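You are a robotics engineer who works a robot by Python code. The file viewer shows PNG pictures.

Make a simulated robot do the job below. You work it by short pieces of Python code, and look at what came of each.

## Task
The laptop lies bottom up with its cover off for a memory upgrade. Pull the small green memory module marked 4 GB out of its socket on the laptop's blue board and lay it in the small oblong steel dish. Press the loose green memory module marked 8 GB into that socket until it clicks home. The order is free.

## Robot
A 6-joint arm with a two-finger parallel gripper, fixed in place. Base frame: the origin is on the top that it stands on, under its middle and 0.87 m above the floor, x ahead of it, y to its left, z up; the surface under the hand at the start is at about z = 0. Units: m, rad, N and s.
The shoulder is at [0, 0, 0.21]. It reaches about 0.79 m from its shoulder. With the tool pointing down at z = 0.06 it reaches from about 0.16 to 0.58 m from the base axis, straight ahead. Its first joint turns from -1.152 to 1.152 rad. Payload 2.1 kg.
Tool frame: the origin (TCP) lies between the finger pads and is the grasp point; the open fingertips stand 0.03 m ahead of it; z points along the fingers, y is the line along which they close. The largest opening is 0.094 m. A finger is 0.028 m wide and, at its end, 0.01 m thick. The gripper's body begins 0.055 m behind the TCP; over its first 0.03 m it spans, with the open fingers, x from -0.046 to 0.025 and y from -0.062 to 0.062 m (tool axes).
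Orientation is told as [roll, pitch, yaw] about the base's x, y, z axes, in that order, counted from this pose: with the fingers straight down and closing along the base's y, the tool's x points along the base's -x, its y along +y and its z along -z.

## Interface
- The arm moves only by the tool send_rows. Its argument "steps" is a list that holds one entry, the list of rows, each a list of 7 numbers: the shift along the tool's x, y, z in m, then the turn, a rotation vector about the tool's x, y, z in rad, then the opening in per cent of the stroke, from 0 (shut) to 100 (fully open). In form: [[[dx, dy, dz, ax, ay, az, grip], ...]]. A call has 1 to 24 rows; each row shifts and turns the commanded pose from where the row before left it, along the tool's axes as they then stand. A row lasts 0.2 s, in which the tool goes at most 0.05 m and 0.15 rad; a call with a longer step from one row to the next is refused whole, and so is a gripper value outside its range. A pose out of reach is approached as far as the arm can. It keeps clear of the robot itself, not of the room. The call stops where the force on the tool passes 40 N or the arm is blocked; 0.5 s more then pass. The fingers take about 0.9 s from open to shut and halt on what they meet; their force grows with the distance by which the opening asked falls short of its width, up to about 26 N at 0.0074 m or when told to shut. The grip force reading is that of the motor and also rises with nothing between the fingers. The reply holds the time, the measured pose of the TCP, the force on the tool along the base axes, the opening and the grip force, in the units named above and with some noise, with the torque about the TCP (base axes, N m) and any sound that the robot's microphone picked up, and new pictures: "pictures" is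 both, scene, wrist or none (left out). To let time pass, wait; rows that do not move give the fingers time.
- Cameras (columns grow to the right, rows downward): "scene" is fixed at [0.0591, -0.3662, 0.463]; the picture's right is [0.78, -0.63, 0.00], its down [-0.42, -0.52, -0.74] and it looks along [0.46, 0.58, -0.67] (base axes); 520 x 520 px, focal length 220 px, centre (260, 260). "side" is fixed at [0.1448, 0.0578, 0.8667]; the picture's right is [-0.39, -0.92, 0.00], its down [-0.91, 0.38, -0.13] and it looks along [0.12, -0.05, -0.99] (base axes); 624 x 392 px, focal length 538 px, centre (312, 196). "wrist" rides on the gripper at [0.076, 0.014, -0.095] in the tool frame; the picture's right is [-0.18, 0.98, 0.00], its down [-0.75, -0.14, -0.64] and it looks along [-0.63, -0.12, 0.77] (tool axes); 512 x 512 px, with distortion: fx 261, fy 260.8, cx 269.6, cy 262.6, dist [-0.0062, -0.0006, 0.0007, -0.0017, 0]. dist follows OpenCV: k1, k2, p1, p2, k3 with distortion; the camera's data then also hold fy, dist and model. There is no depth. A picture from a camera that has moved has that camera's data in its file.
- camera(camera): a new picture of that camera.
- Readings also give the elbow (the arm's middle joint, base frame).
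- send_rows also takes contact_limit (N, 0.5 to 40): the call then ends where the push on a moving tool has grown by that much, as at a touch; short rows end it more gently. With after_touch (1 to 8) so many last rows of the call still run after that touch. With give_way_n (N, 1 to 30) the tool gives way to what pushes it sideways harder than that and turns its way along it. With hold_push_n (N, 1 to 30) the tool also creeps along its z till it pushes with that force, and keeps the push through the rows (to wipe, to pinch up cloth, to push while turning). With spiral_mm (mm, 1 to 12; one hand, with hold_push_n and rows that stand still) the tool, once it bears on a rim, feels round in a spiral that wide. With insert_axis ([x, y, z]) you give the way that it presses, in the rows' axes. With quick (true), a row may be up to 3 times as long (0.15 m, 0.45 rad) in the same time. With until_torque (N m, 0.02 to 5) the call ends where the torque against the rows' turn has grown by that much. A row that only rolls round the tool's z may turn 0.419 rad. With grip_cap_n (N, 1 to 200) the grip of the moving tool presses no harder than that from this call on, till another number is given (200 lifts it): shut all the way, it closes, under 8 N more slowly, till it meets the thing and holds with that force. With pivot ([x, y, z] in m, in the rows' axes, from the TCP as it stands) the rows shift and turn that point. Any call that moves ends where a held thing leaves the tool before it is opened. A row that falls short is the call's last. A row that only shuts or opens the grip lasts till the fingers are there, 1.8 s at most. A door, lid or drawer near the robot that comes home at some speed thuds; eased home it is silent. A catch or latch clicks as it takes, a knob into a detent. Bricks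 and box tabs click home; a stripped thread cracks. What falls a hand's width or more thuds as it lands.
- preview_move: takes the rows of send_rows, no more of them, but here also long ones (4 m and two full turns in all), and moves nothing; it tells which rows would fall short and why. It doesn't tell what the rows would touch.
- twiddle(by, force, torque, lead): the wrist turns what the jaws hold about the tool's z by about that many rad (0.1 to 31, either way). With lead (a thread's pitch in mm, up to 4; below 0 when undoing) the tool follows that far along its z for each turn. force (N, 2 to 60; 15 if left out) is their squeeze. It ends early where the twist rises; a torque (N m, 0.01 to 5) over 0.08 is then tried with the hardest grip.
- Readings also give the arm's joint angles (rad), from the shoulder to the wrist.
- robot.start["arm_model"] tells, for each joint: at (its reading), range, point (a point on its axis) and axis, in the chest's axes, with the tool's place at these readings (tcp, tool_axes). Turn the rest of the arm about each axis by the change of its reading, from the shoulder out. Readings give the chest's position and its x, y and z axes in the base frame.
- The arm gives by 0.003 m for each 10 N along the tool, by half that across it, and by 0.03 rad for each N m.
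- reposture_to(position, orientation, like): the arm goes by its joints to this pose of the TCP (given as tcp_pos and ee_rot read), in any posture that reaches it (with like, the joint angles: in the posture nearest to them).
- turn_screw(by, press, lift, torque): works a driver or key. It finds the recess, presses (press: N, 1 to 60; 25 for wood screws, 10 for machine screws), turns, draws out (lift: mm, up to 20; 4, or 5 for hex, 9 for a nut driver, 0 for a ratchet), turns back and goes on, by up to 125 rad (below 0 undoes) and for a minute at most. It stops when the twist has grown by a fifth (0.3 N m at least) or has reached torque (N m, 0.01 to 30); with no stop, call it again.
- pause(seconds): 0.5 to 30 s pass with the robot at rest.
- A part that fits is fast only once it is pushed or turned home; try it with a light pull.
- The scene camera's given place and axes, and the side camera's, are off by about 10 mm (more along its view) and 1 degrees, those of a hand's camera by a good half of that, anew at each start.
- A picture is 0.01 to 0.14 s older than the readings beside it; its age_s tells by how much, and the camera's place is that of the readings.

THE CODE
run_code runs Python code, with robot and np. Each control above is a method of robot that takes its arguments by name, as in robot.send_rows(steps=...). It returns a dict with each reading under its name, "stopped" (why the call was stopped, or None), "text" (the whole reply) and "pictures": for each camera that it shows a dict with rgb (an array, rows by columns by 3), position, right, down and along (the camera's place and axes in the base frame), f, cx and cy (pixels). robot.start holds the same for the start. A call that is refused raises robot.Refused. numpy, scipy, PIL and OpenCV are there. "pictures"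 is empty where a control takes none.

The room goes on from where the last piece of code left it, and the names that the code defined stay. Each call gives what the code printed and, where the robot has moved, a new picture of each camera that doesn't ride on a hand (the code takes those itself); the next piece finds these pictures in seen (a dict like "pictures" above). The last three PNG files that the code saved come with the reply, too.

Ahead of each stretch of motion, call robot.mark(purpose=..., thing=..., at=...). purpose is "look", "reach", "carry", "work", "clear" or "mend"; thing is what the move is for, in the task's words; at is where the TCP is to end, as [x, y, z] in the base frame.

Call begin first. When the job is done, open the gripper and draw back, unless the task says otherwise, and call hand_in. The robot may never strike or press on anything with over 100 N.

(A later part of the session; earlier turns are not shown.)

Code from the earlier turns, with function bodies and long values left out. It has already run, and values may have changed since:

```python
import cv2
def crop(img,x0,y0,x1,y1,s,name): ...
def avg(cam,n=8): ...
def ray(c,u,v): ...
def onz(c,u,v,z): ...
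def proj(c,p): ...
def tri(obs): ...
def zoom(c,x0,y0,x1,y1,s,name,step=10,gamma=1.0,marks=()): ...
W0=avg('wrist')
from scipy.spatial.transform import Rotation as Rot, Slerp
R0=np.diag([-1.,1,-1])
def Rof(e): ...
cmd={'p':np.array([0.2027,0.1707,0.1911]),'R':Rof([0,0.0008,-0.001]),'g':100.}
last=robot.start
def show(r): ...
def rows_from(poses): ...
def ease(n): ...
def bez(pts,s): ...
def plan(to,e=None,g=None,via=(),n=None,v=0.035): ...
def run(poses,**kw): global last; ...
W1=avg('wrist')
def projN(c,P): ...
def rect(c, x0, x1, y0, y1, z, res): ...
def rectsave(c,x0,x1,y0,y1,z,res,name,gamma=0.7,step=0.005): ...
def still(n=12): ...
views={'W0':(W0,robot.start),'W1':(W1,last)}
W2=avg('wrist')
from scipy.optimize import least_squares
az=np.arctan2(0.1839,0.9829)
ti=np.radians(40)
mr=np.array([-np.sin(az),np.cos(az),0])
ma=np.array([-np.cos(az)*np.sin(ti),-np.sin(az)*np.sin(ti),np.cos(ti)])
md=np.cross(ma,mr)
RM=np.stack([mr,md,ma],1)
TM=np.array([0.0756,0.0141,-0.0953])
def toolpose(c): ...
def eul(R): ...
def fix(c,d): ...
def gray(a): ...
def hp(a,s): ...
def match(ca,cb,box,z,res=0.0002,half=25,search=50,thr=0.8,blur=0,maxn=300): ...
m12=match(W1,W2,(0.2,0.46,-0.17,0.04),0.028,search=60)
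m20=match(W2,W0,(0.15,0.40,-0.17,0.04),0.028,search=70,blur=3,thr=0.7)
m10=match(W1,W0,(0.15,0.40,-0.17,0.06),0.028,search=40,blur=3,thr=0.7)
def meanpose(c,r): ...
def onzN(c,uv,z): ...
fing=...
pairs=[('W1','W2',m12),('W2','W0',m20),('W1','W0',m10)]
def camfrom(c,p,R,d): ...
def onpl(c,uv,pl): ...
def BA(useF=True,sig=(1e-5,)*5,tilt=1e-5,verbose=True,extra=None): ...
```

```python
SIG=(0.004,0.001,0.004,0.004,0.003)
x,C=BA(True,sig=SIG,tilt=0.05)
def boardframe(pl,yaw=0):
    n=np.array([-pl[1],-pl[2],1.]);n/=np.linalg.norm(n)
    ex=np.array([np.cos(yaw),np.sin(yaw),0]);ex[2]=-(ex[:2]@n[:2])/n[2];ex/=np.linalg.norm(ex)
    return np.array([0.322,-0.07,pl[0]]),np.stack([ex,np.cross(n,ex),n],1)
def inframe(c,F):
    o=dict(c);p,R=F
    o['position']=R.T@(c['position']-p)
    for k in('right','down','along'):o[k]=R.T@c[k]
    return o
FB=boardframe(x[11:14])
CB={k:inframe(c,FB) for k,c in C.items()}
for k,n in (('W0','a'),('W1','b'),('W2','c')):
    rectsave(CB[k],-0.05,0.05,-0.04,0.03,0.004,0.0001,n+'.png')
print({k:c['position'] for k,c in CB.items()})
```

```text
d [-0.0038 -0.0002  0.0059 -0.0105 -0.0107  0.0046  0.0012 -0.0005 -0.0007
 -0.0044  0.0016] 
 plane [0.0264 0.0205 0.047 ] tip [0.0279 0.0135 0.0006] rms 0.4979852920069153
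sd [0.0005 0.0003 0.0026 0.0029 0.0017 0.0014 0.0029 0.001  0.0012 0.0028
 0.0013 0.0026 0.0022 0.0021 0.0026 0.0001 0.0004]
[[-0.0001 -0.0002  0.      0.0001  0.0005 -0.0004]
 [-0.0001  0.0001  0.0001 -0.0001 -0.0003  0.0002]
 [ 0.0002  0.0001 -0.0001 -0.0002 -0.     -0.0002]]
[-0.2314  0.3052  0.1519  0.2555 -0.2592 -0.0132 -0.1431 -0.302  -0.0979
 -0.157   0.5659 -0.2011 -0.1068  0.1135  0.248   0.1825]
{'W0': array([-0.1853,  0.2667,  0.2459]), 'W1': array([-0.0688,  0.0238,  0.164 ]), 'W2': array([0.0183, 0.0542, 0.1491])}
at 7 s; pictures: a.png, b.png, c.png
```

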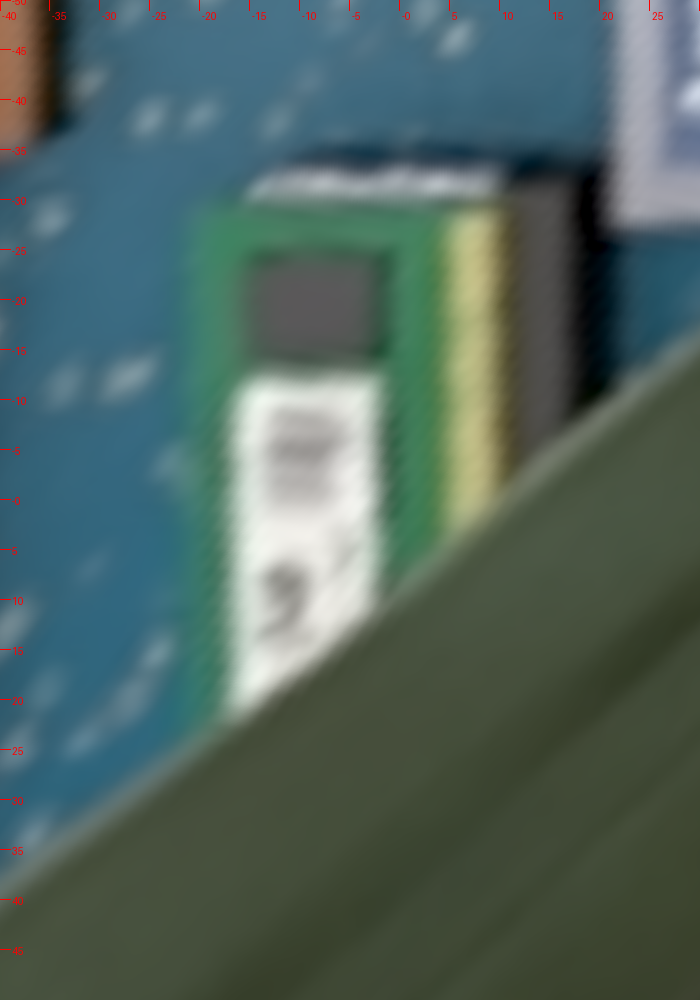

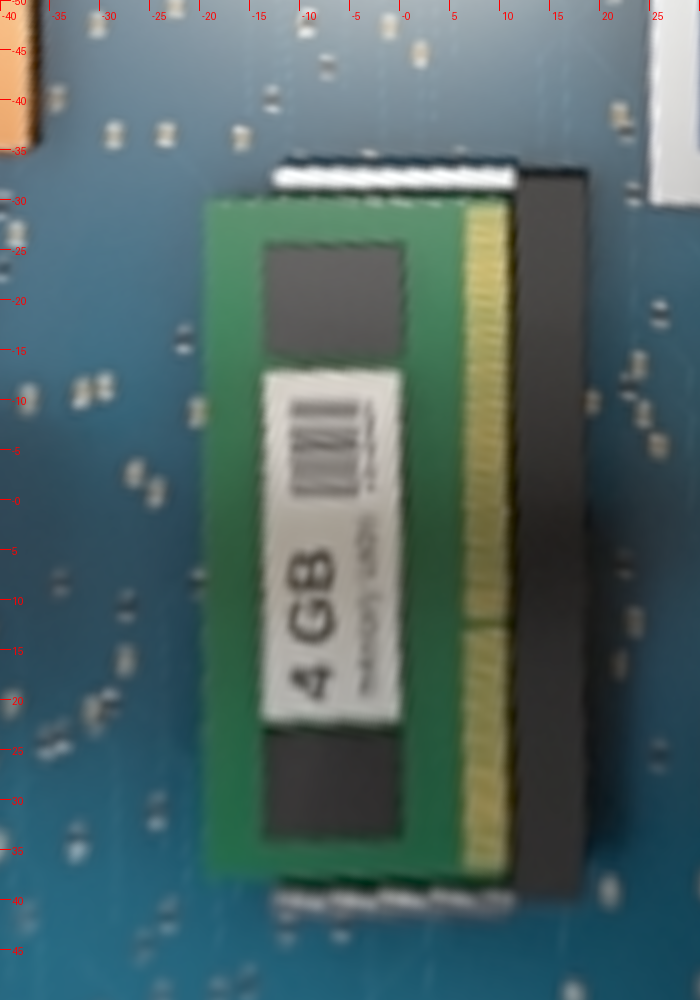

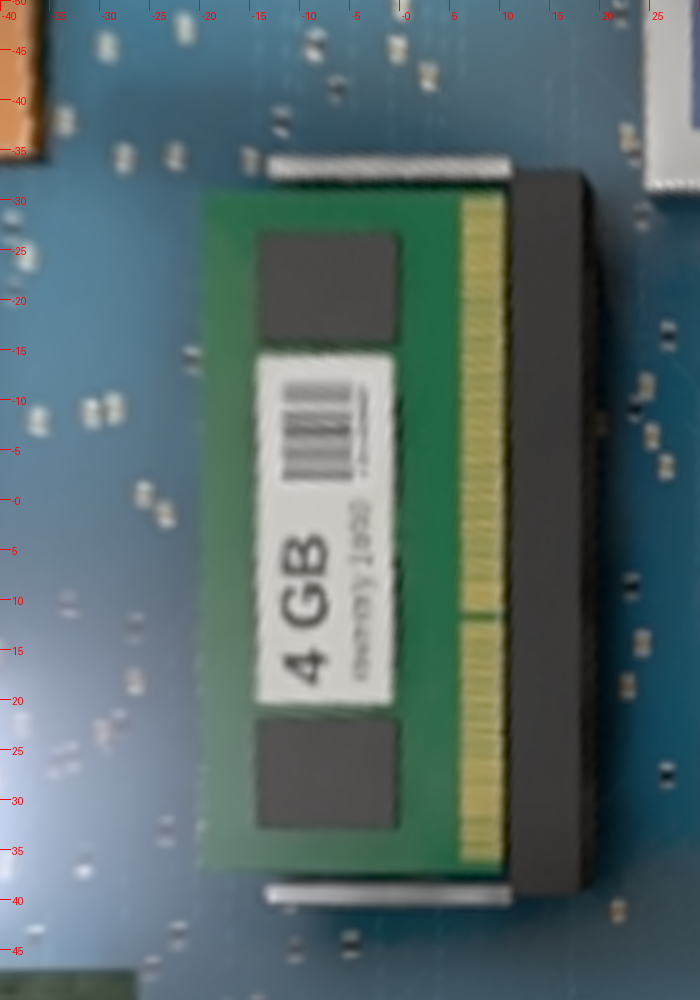

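```python
D=x[:11].copy();TIP=x[14];REF=[CB['W2'],CB['W1']]
Rt_b=Rof([0,0,-np.pi/2])   # tool axes in board frame
def b2w(tipb,Rb=None):
    Rb=Rt_b if Rb is None else Rb
    R=FB[1]@Rb;return FB[0]+FB[1]@np.array(tipb)-R[:,2]*TIP,eul(R)
def snap(name,r=None):
    c=avg('wrist');views[name]=(c,r or last);p,R=meanpose(c,r or last)
    o=camfrom(c,p,R,D);o['tp'],o['tR']=p,R;return o
def locate(c,rs=0.002):
    cb=inframe(c,FB);P=[];U=[]
    for ref in REF:
        for o in match(ref,cb,(-0.13,0.14,-0.09,0.11),0.0,search=20,thr=0.8):
            P.append(o[2]);U.append(o[1])
    P=np.array(P);U=np.array(U)
    p0=FB[1].T@(c['tp']-FB[0]);R_0=FB[1].T@c['tR']
    def cam(e): return camfrom(c,p0+e[:3],Rot.from_rotvec(e[3:]).as_matrix()@R_0,D)
    s=least_squares(lambda e:np.r_[((projN(cam(e),P)-U)/0.3).ravel(),e[3:]/rs],np.zeros(6),x_scale=0.001,loss='soft_l1')
    o=cam(s.x);o['tp']=p0+s.x[:3];o['tR']=Rot.from_rotvec(s.x[3:]).as_matrix()@R_0
    o['tip']=o['tp']+o['tR'][:,2]*TIP
    print('n',len(P),'rms px',0.3*np.sqrt(np.mean(s.fun[:-3]**2)),'corr',s.x,'\n tip in board mm',o['tip']*1000,'eul',eul(o['tR'])-[0,0,-np.pi/2])
    return o
G=np.array([0.00335,-0.0273,0.0033])
T,E=b2w([G[0],G[1],0.010]);print(T,E)
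robot.mark(purpose='reach',thing='memory module marked 4 GB',at=list(b2w(G)[0]))
r=run(plan(T,e=E,n=5))
W3=snap('W3');B3=locate(W3)
zoom(W3,160,130,380,290,5,'a.png',gamma=0.7)
rectsave(B3,-0.055,0.06,-0.055,0.03,0.005,0.0001,'b.png')
```

```text
[ 0.3246 -0.099   0.063 ] [ 0.0205  0.047  -1.5698]
t: 8.4
tcp_pos: [0.3251, -0.098, 0.0641]
ee_rot: [0.02, 0.047, -1.568]
force: [0.2, -0.2, 0.7]
wrist_torque: [0.01, 0.0, 0.01]
grip_width: 0.0771
grasp_force: 0.0
joint angles: [0.326, 0.304, 0.0, 2.431, 0.052, 1.566, 1.243]
elbow: [0.07, -0.026, 0.4493]
joints allow a turn about the tool's z of: [1.745, -4.189]
chest position: [-0.0002, -0.0003, 0.21]
chest axes: [[1.0, 0.0, 0.0], [0.0, 1.0, 0.0], [0.0, 0.0, 1.0]]
n 145 rms px 0.11132093081472419 corr [-0.0001  0.0003  0.0004 -0.0021 -0.001   0.0008] 
 tip in board mm [  3.804  -25.7148  10.5171] eul [ 0.0017 -0.0012  0.0024]
at 8 s; pictures: scene, side, a.png, b.png
```

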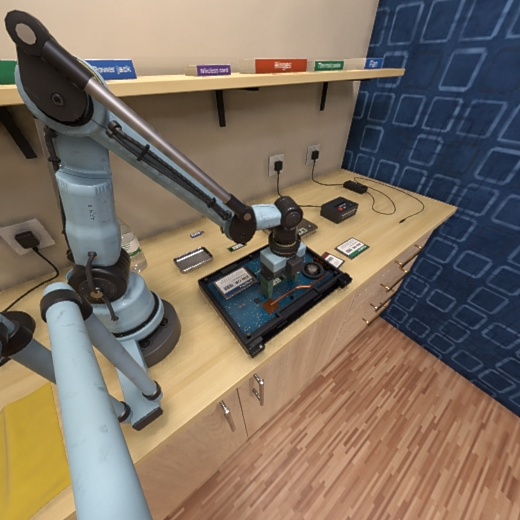

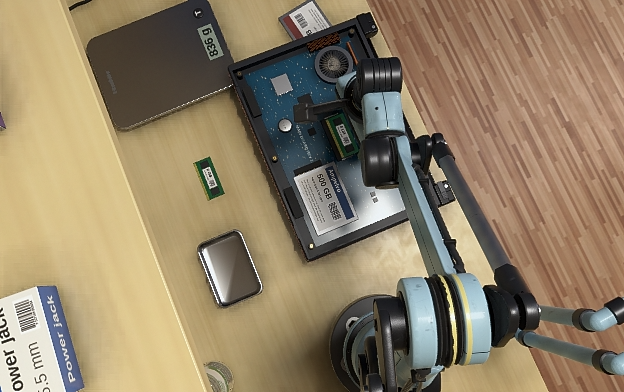

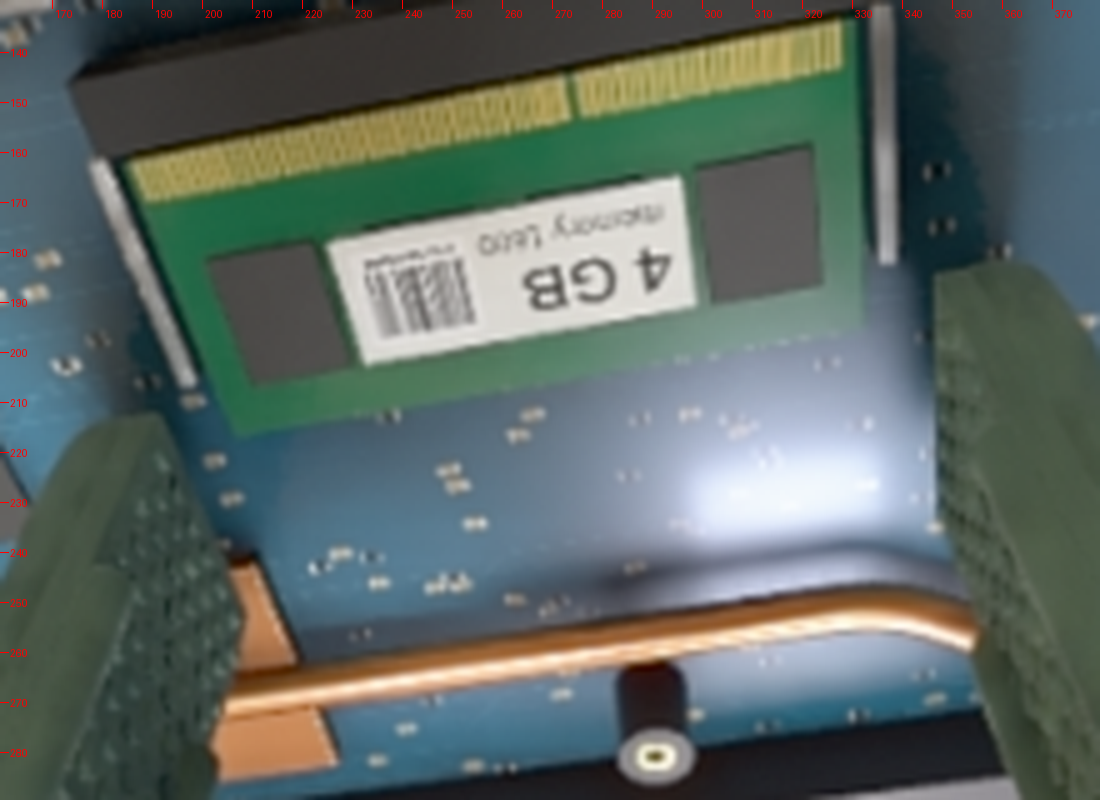

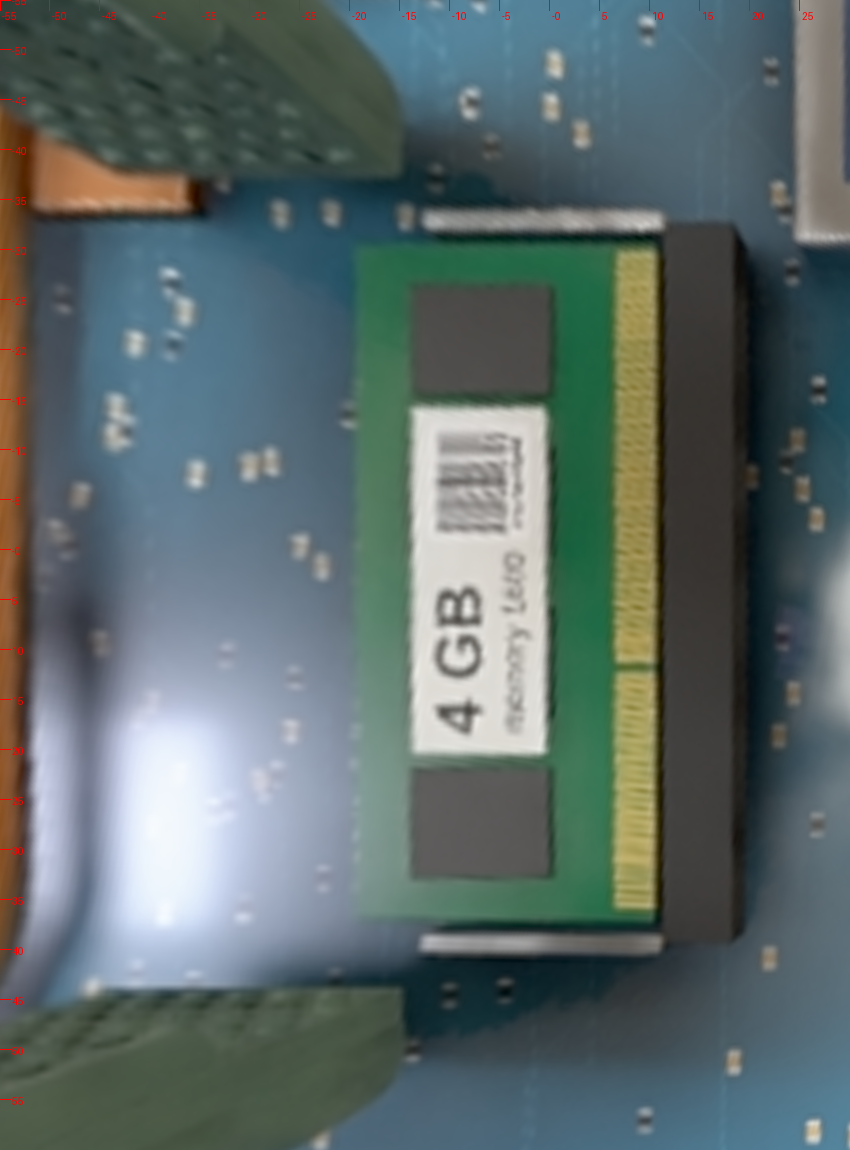

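```python
def relb(db,n=3,g=None,drot=None,**kw):
    e=None
    if drot is not None: e=eul(FB[1]@Rot.from_rotvec(drot).as_matrix()@FB[1].T@cmd['R'])
    return run(plan(cmd['p']+FB[1]@np.array(db),e=e,g=g,n=n),**kw)
G=np.array([0.0033,-0.0273,0.0030])
r=relb(G-B3['tip'],n=4,contact_limit=2.5)
W4=snap('W4');B4=locate(W4)
zoom(W4,160,130,380,290,5,'a.png',gamma=0.7)
rectsave(B4,-0.055,0.06,-0.055,0.03,0.005,0.0001,'b.png')
```

```text
t: 9.8
tcp_pos: [0.3252, -0.0992, 0.0585]
ee_rot: [0.022, 0.046, -1.567]
force: [0.4, 0.6, 1.3]
wrist_torque: [-0.01, 0.04, 0.01]
grip_width: 0.0771
grasp_force: 0.1
joint angles: [0.332, 0.323, 0.0, 2.454, 0.051, 1.566, 1.236]
elbow: [0.0752, -0.0251, 0.4472]
joints allow a turn about the tool's z of: [1.745, -4.189]
chest position: [-0.0002, -0.0003, 0.21]
chest axes: [[1.0, 0.0, 0.0], [0.0, 1.0, 0.0], [0.0, 0.0, 1.0]]
stopped in row 4: the force on the tool changed by as much as was asked; the commanded pose now lies on the row's line, as far along as the tool got
n 139 rms px 0.12853638977871085 corr [-0.0006  0.0001  0.     -0.0015  0.0003 -0.0001] 
 tip in board mm [  3.0642 -27.9738   5.5475] eul [ 0.0007 -0.0014  0.0024]
at 10 s; pictures: scene, side, a.png, b.png
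```

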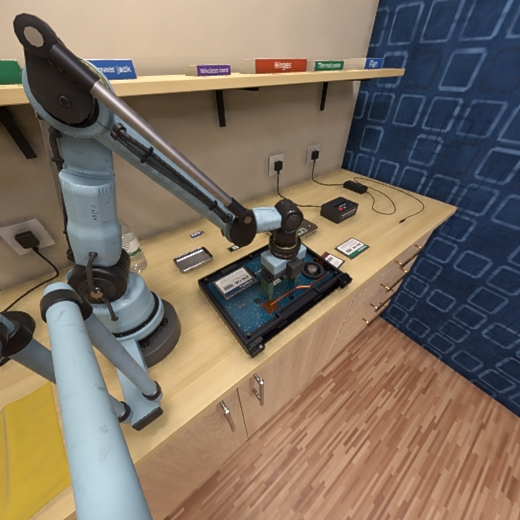

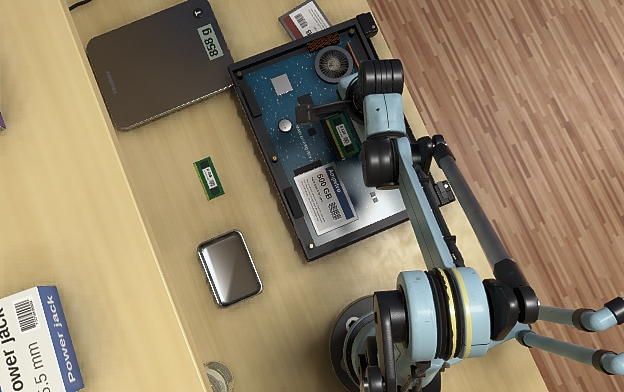

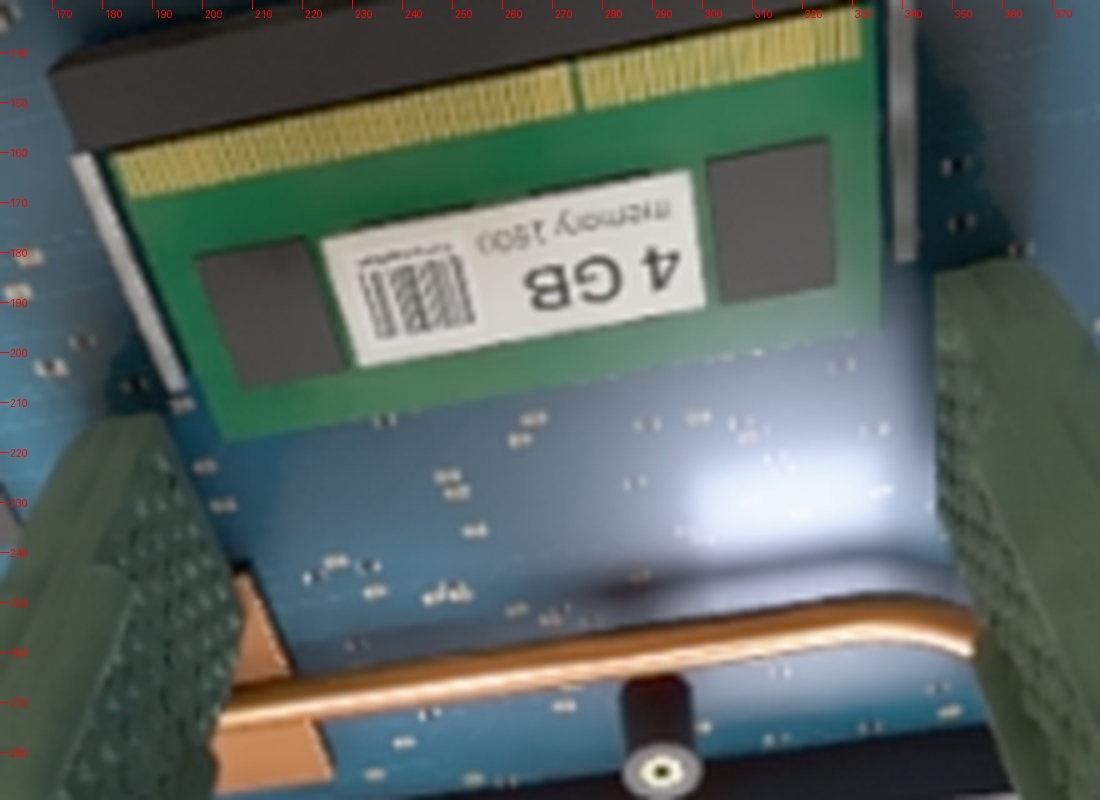

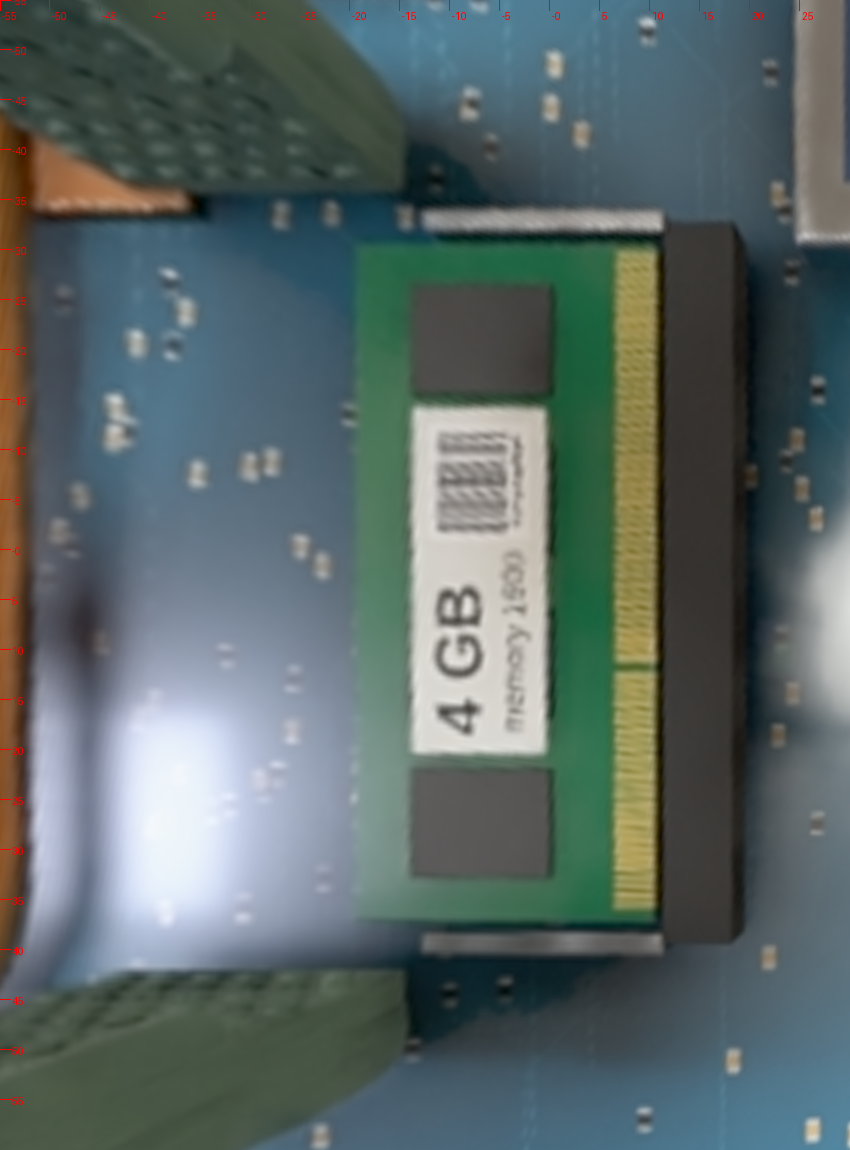

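```python
def pairs_for(a,b,ca,cb,**kw):
    return (a,b,match(ca,cb,(-0.13,0.14,-0.09,0.11),0.0,search=15,**kw))
pairs=[pairs_for('W1','W2',CB['W1'],CB['W2']),pairs_for('W2','W0',CB['W2'],CB['W0'],blur=3,thr=0.7),pairs_for('W1','W0',CB['W1'],CB['W0'],blur=3,thr=0.7),
       pairs_for('W2','W3',CB['W2'],B3),pairs_for('W2','W4',CB['W2'],B4),pairs_for('W1','W4',CB['W1'],B4)]
print([len(p[2]) for p in pairs])
xn,Cn=BA(False,sig=(0.002,0.0005,0.002,0.002,0.002),tilt=0.05)
def toolcam(c,d):
    # camera in a frame like the board frame at yaw -90: z up, origin TCP
    return camfrom(c,np.zeros(3),Rt_b,d)
ims=[]
for c,n in ((W0,'a'),(W4,'b')):
    rectsave(toolcam(c,D),-0.07,0.07,-0.05,0.03,-TIP,0.000125,n+'.png',gamma=0.55)
C4=avg('scene');zoom(C4,245,255,305,305,18,'c.png',gamma=0.6)
```

```text
[59, 38, 25, 102, 96, 42]
d [-0.0033 -0.0005  0.0005 -0.0138 -0.0104  0.0058  0.0012 -0.0002 -0.0013
 -0.0017  0.    ] 
 plane [0.0317 0.0215 0.0496] tip [ 0.03   0.014 -0.   ] rms 0.4503676041963646
sd [0.0004 0.0004 0.0045 0.0017 0.0018 0.002  0.0016 0.0005 0.0009 0.0016
 0.001  0.0045 0.0018 0.0017 0.003  0.001  0.0005]
[[-0.0001 -0.0001 -0.0001  0.0002  0.0004  0.0004]
 [ 0.0001  0.0001  0.0001 -0.0001 -0.0005 -0.0003]
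 [ 0.0002 -0.0002 -0.0002  0.0012  0.0004 -0.0006]
 [ 0.0001  0.0002  0.0003 -0.0009 -0.0007  0.0005]
 [-0.0004  0.     -0.0001 -0.0004  0.0004 -0.0002]]
at 10 s; pictures: a.png, b.png, c.png
```

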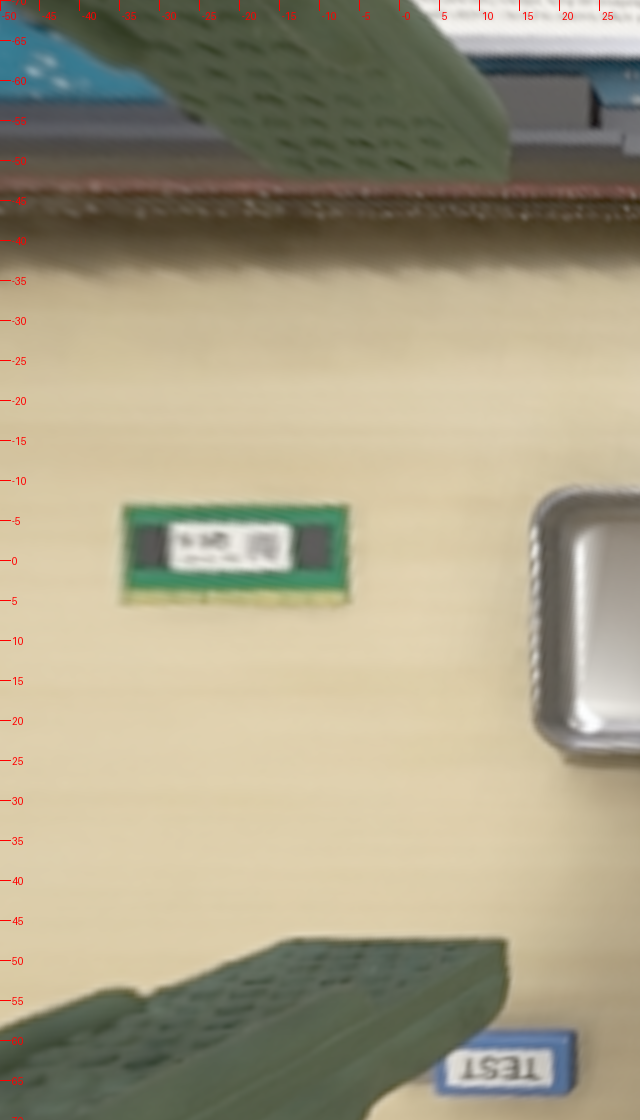

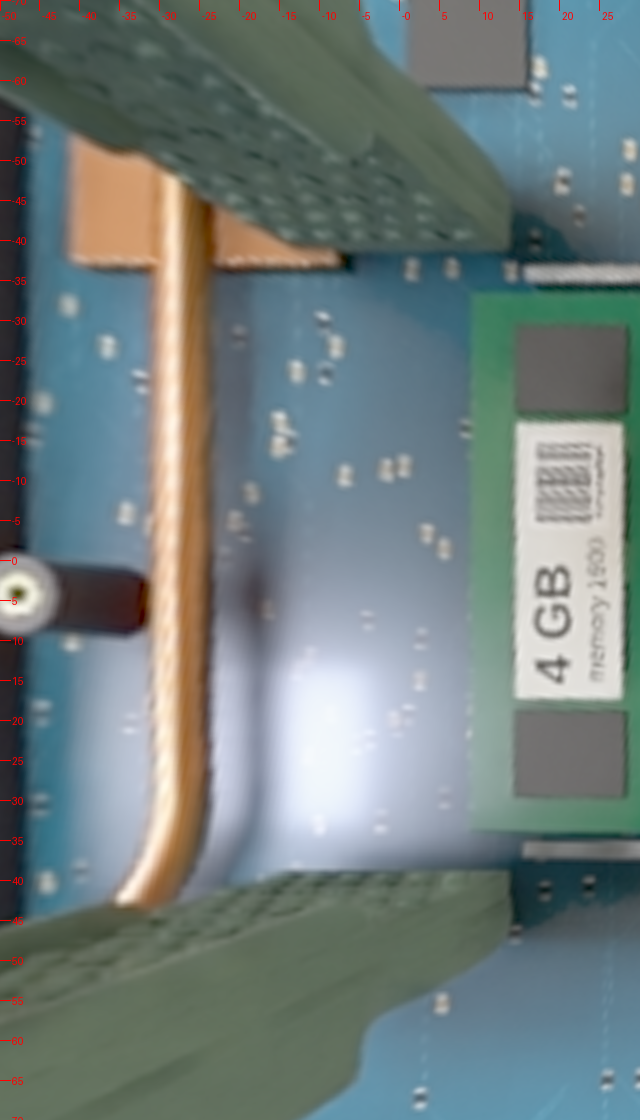

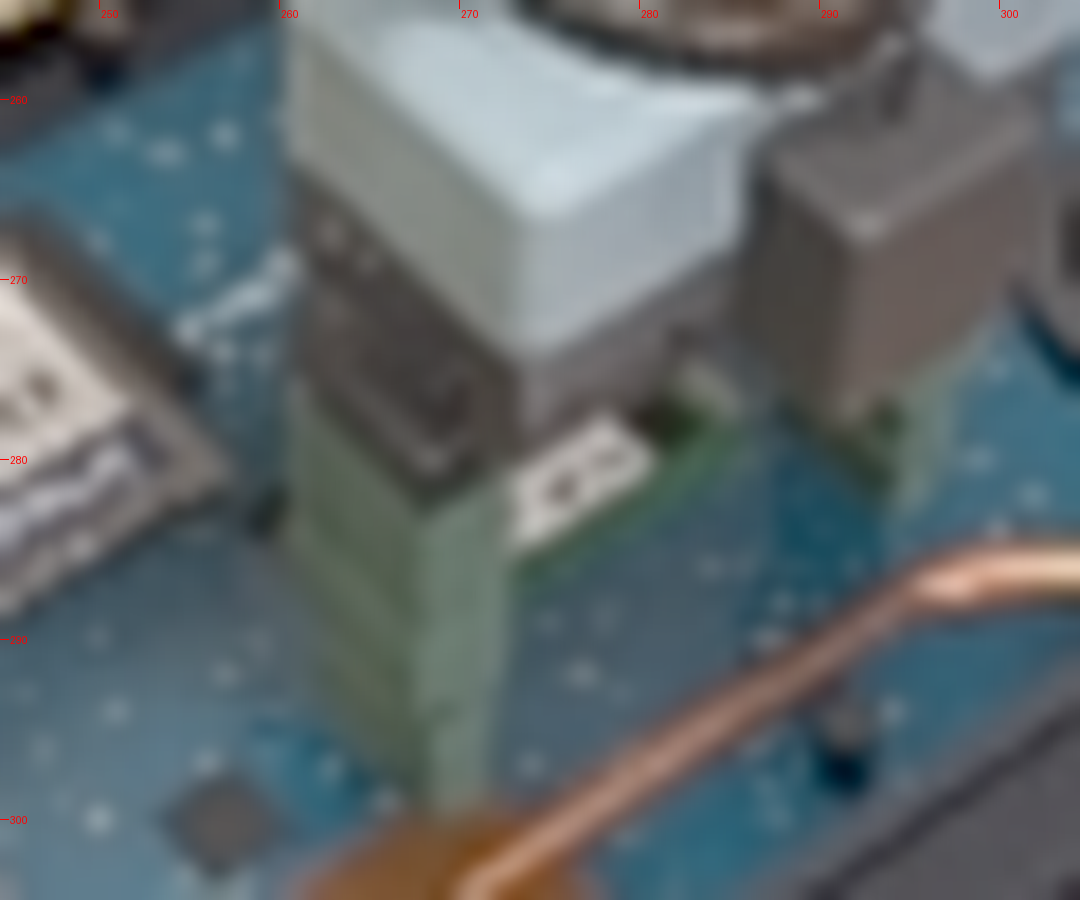

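```python
r=robot.pause(seconds=1.5);print(r['text'])
S4=avg('side',3);zoom(S4,185,15,235,70,10,'a.png')
zoom(W4,185,225,235,290,16,'b.png',gamma=0.7)
zoom(W0,15,225,80,275,16,'c.png',gamma=0.6)
```

```text
t: 11.3
tcp_pos: [0.3251, -0.0992, 0.0586]
ee_rot: [0.023, 0.047, -1.567]
force: [0.2, 1.0, 1.2]
mean force: [-0.15, -0.12, 0.51]
wrist_torque: [-0.01, 0.05, -0.01]
grip_width: 0.0771
grasp_force: 0.1
joint angles: [0.332, 0.323, 0.0, 2.454, 0.052, 1.566, 1.236]
elbow: [0.0752, -0.0251, 0.4472]
chest position: [-0.0002, -0.0003, 0.21]
chest axes: [[1.0, 0.0, 0.0], [0.0, 1.0, 0.0], [0.0, 0.0, 1.0]]
at 11 s; pictures: scene, side, a.png, b.png, c.png
```

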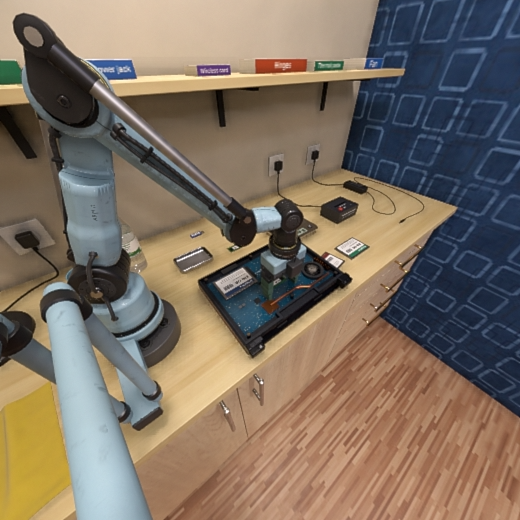

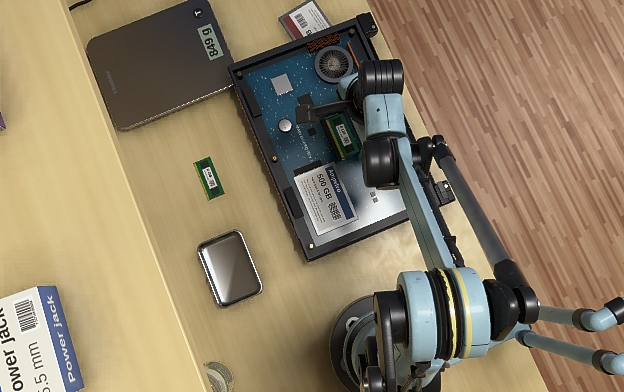

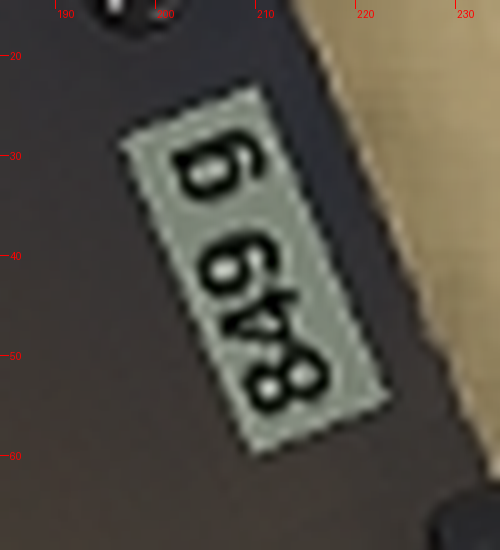

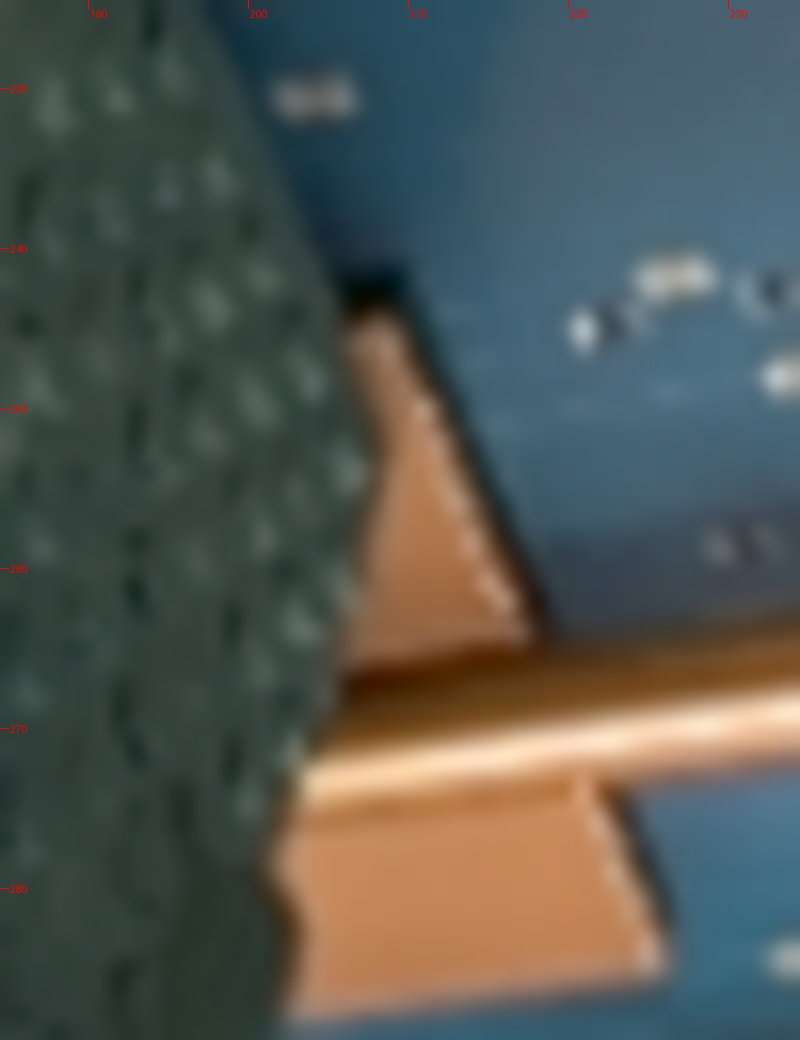

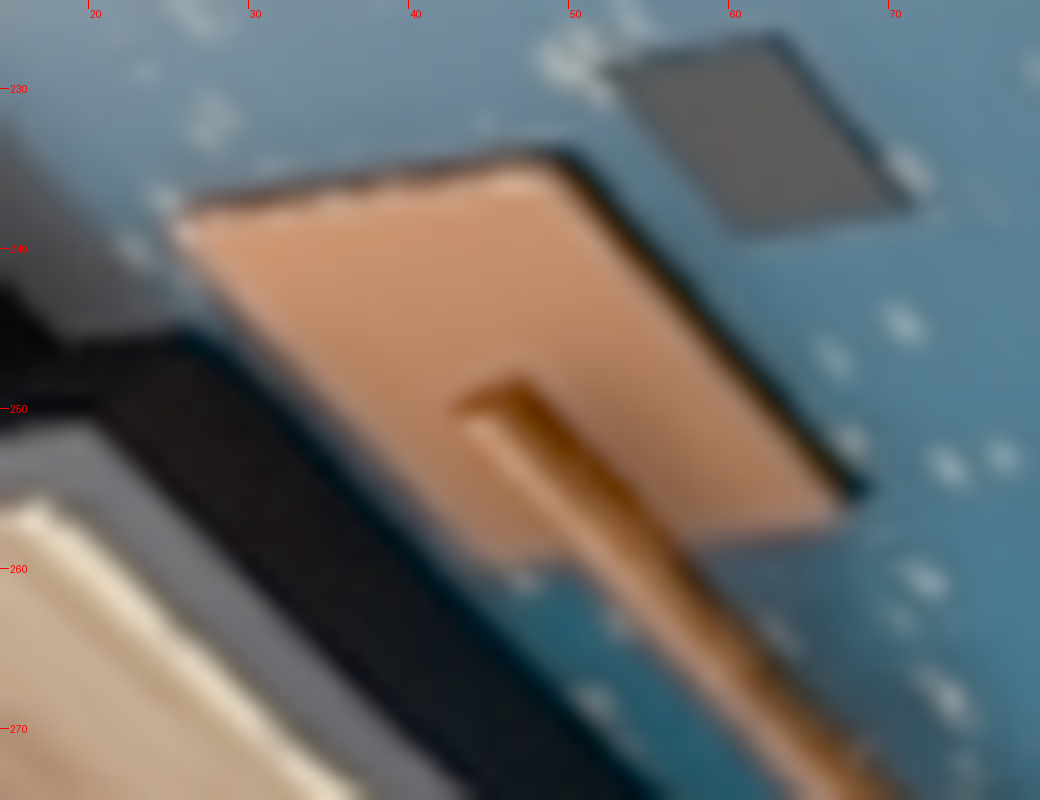

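```python
cmd['p']=np.array([0.3244,-0.0998,0.0581])
dR=FB[1]@Rot.from_rotvec([-0.08,0,0]).as_matrix()@FB[1].T
piv=cmd['p']+cmd['R']@np.array([-0.0095,0,0.030])
newp=piv+dR@(cmd['p']-piv)+FB[1]@np.array([0.0002,0,0.0002])
r=run(plan(newp,e=eul(dR@cmd['R']),n=4),contact_limit=4)
W5=snap('W5');B5=locate(W5)
print('near corners',[(B5['tp']+B5['tR']@np.array([0.0135,s*0.0385,TIP]))*1000 for s in(-1,1)])
zoom(W5,160,130,380,290,5,'a.png',gamma=0.7)
rectsave(B5,-0.055,0.06,-0.055,0.03,0.005,0.0001,'b.png')
```

```text
t: 12.4
tcp_pos: [0.3249, -0.0974, 0.0579]
ee_rot: [0.022, -0.033, -1.567]
force: [-0.1, 0.6, -0.2]
wrist_torque: [0.02, 0.0, -0.03]
grip_width: 0.0771
grasp_force: 0.0
joint angles: [0.278, 0.307, 0.0, 2.461, -0.024, 1.541, 1.29]
elbow: [0.0737, -0.0182, 0.448]
joints allow a turn about the tool's z of: [1.571, -4.189]
chest position: [-0.0002, -0.0003, 0.21]
chest axes: [[1.0, 0.0, 0.0], [0.0, 1.0, 0.0], [0.0, 0.0, 1.0]]
n 127 rms px 0.1324830408028823 corr [-0.0001  0.0002  0.0009 -0.0003  0.0007 -0.0004] 
 tip in board mm [  3.8556 -27.2362   5.4523] eul [ 0.0008 -0.08    0.004 ]
near corners [array([-34.6977, -13.9354,   4.3416]), array([ 42.3016, -13.6235,   4.4061])]
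at 12 s; pictures: scene, side, a.png, b.png
```

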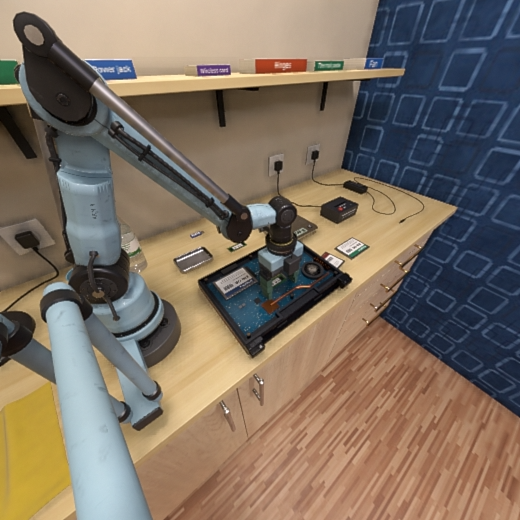

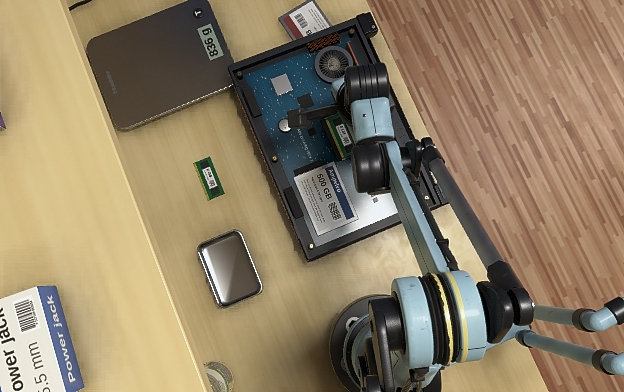

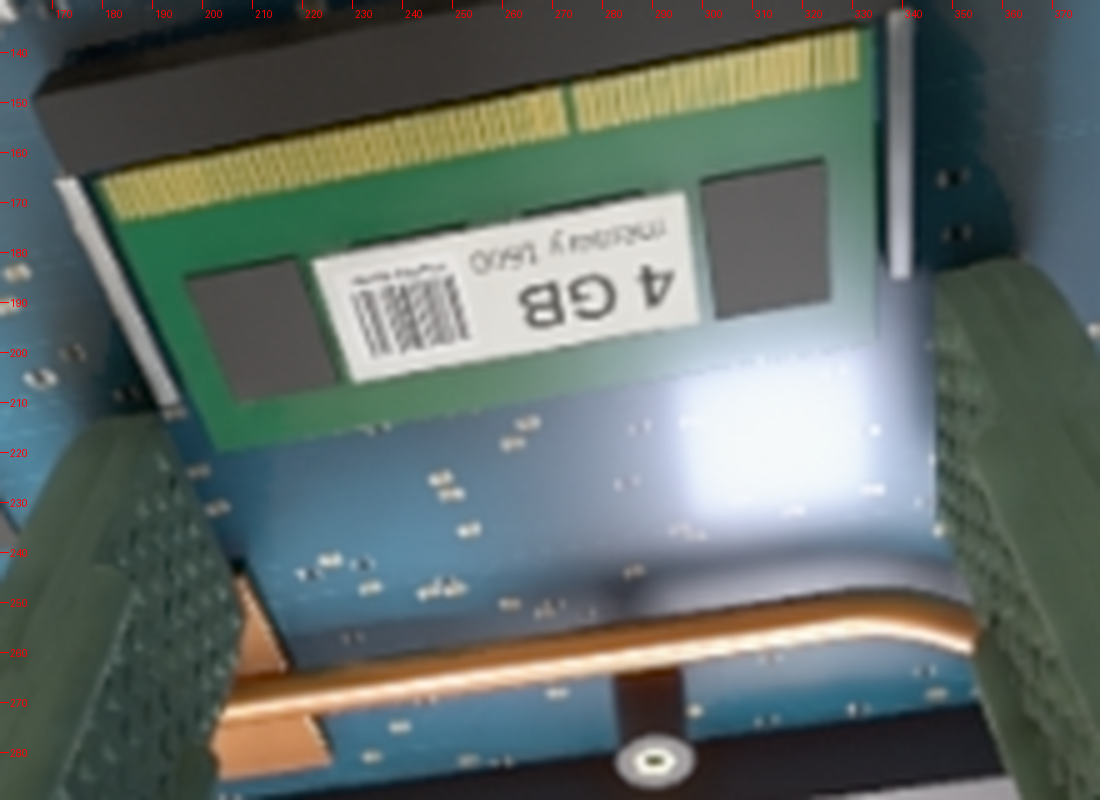

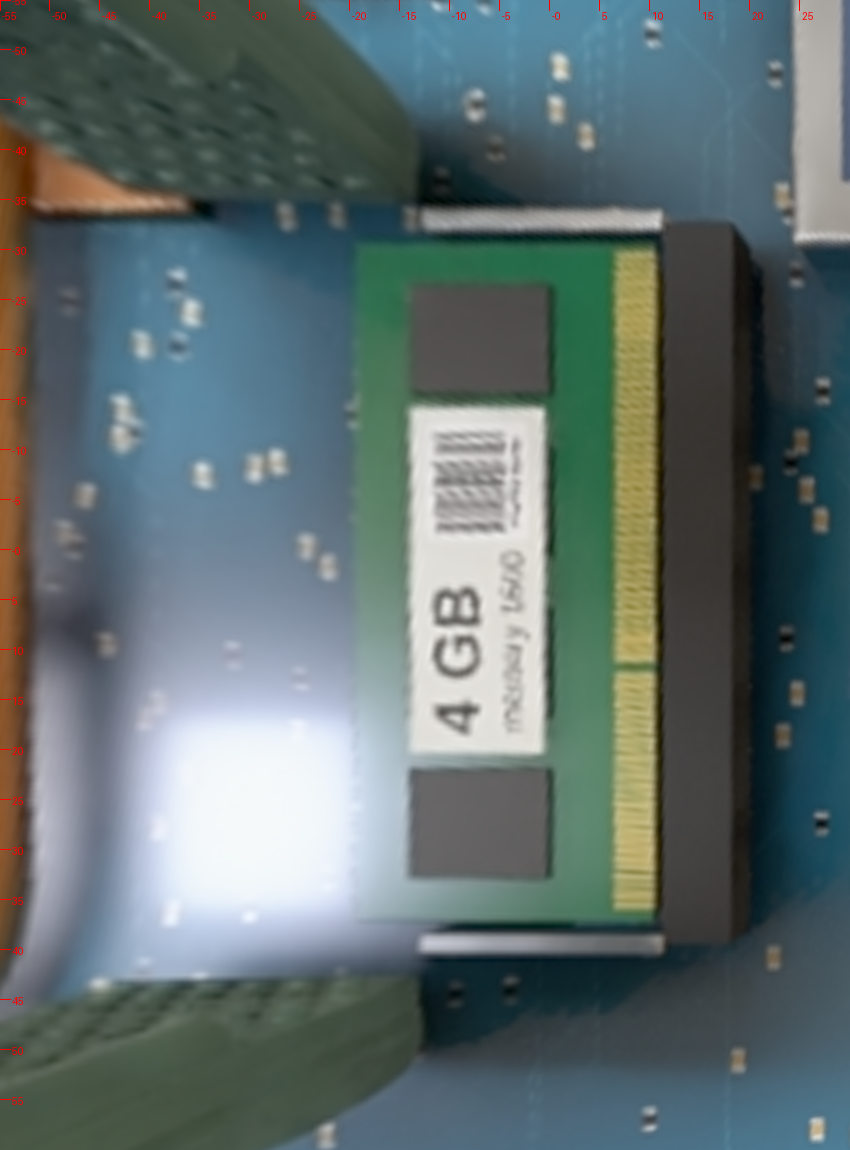

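```python
ps=plan(cmd['p']+FB[1]@np.array([-0.0005,-0.0007,-0.0005]),n=2)
ps+= [(ps[-1][0],ps[-1][1],62.)]
r=run(ps)
W6=snap('W6');B6=locate(W6)
print('near corners',[(B6['tp']+B6['tR']@np.array([0.0135,s*0.0338,TIP]))*1000 for s in(-1,1)])
zoom(W6,160,130,380,290,5,'a.png',gamma=0.7)
rectsave(B6,-0.055,0.06,-0.055,0.03,0.005,0.0001,'b.png')
```

```text
t: 13.5
tcp_pos: [0.3244, -0.0976, 0.0574]
ee_rot: [0.021, -0.034, -1.567]
force: [0.1, 0.8, 0.6]
wrist_torque: [-0.03, 0.03, 0.04]
grip_width: 0.0668
grasp_force: 22.1
joint angles: [0.278, 0.309, 0.0, 2.464, -0.026, 1.541, 1.29]
elbow: [0.0737, -0.0182, 0.448]
joints allow a turn about the tool's z of: [1.571, -4.189]
chest position: [-0.0002, -0.0003, 0.21]
chest axes: [[1.0, 0.0, 0.0], [0.0, 1.0, 0.0], [0.0, 0.0, 1.0]]
n 128 rms px 0.1344941559109618 corr [-0.0006  0.0008  0.0005 -0.0016  0.0003 -0.0005] 
 tip in board mm [  3.3753 -27.3192   4.7847] eul [ 0.0002 -0.0819  0.0041]
near corners [array([-30.4799, -14.0048,   3.6723]), array([ 37.1195, -13.7243,   3.6885])]
at 14 s; pictures: scene, side, a.png, b.png
```

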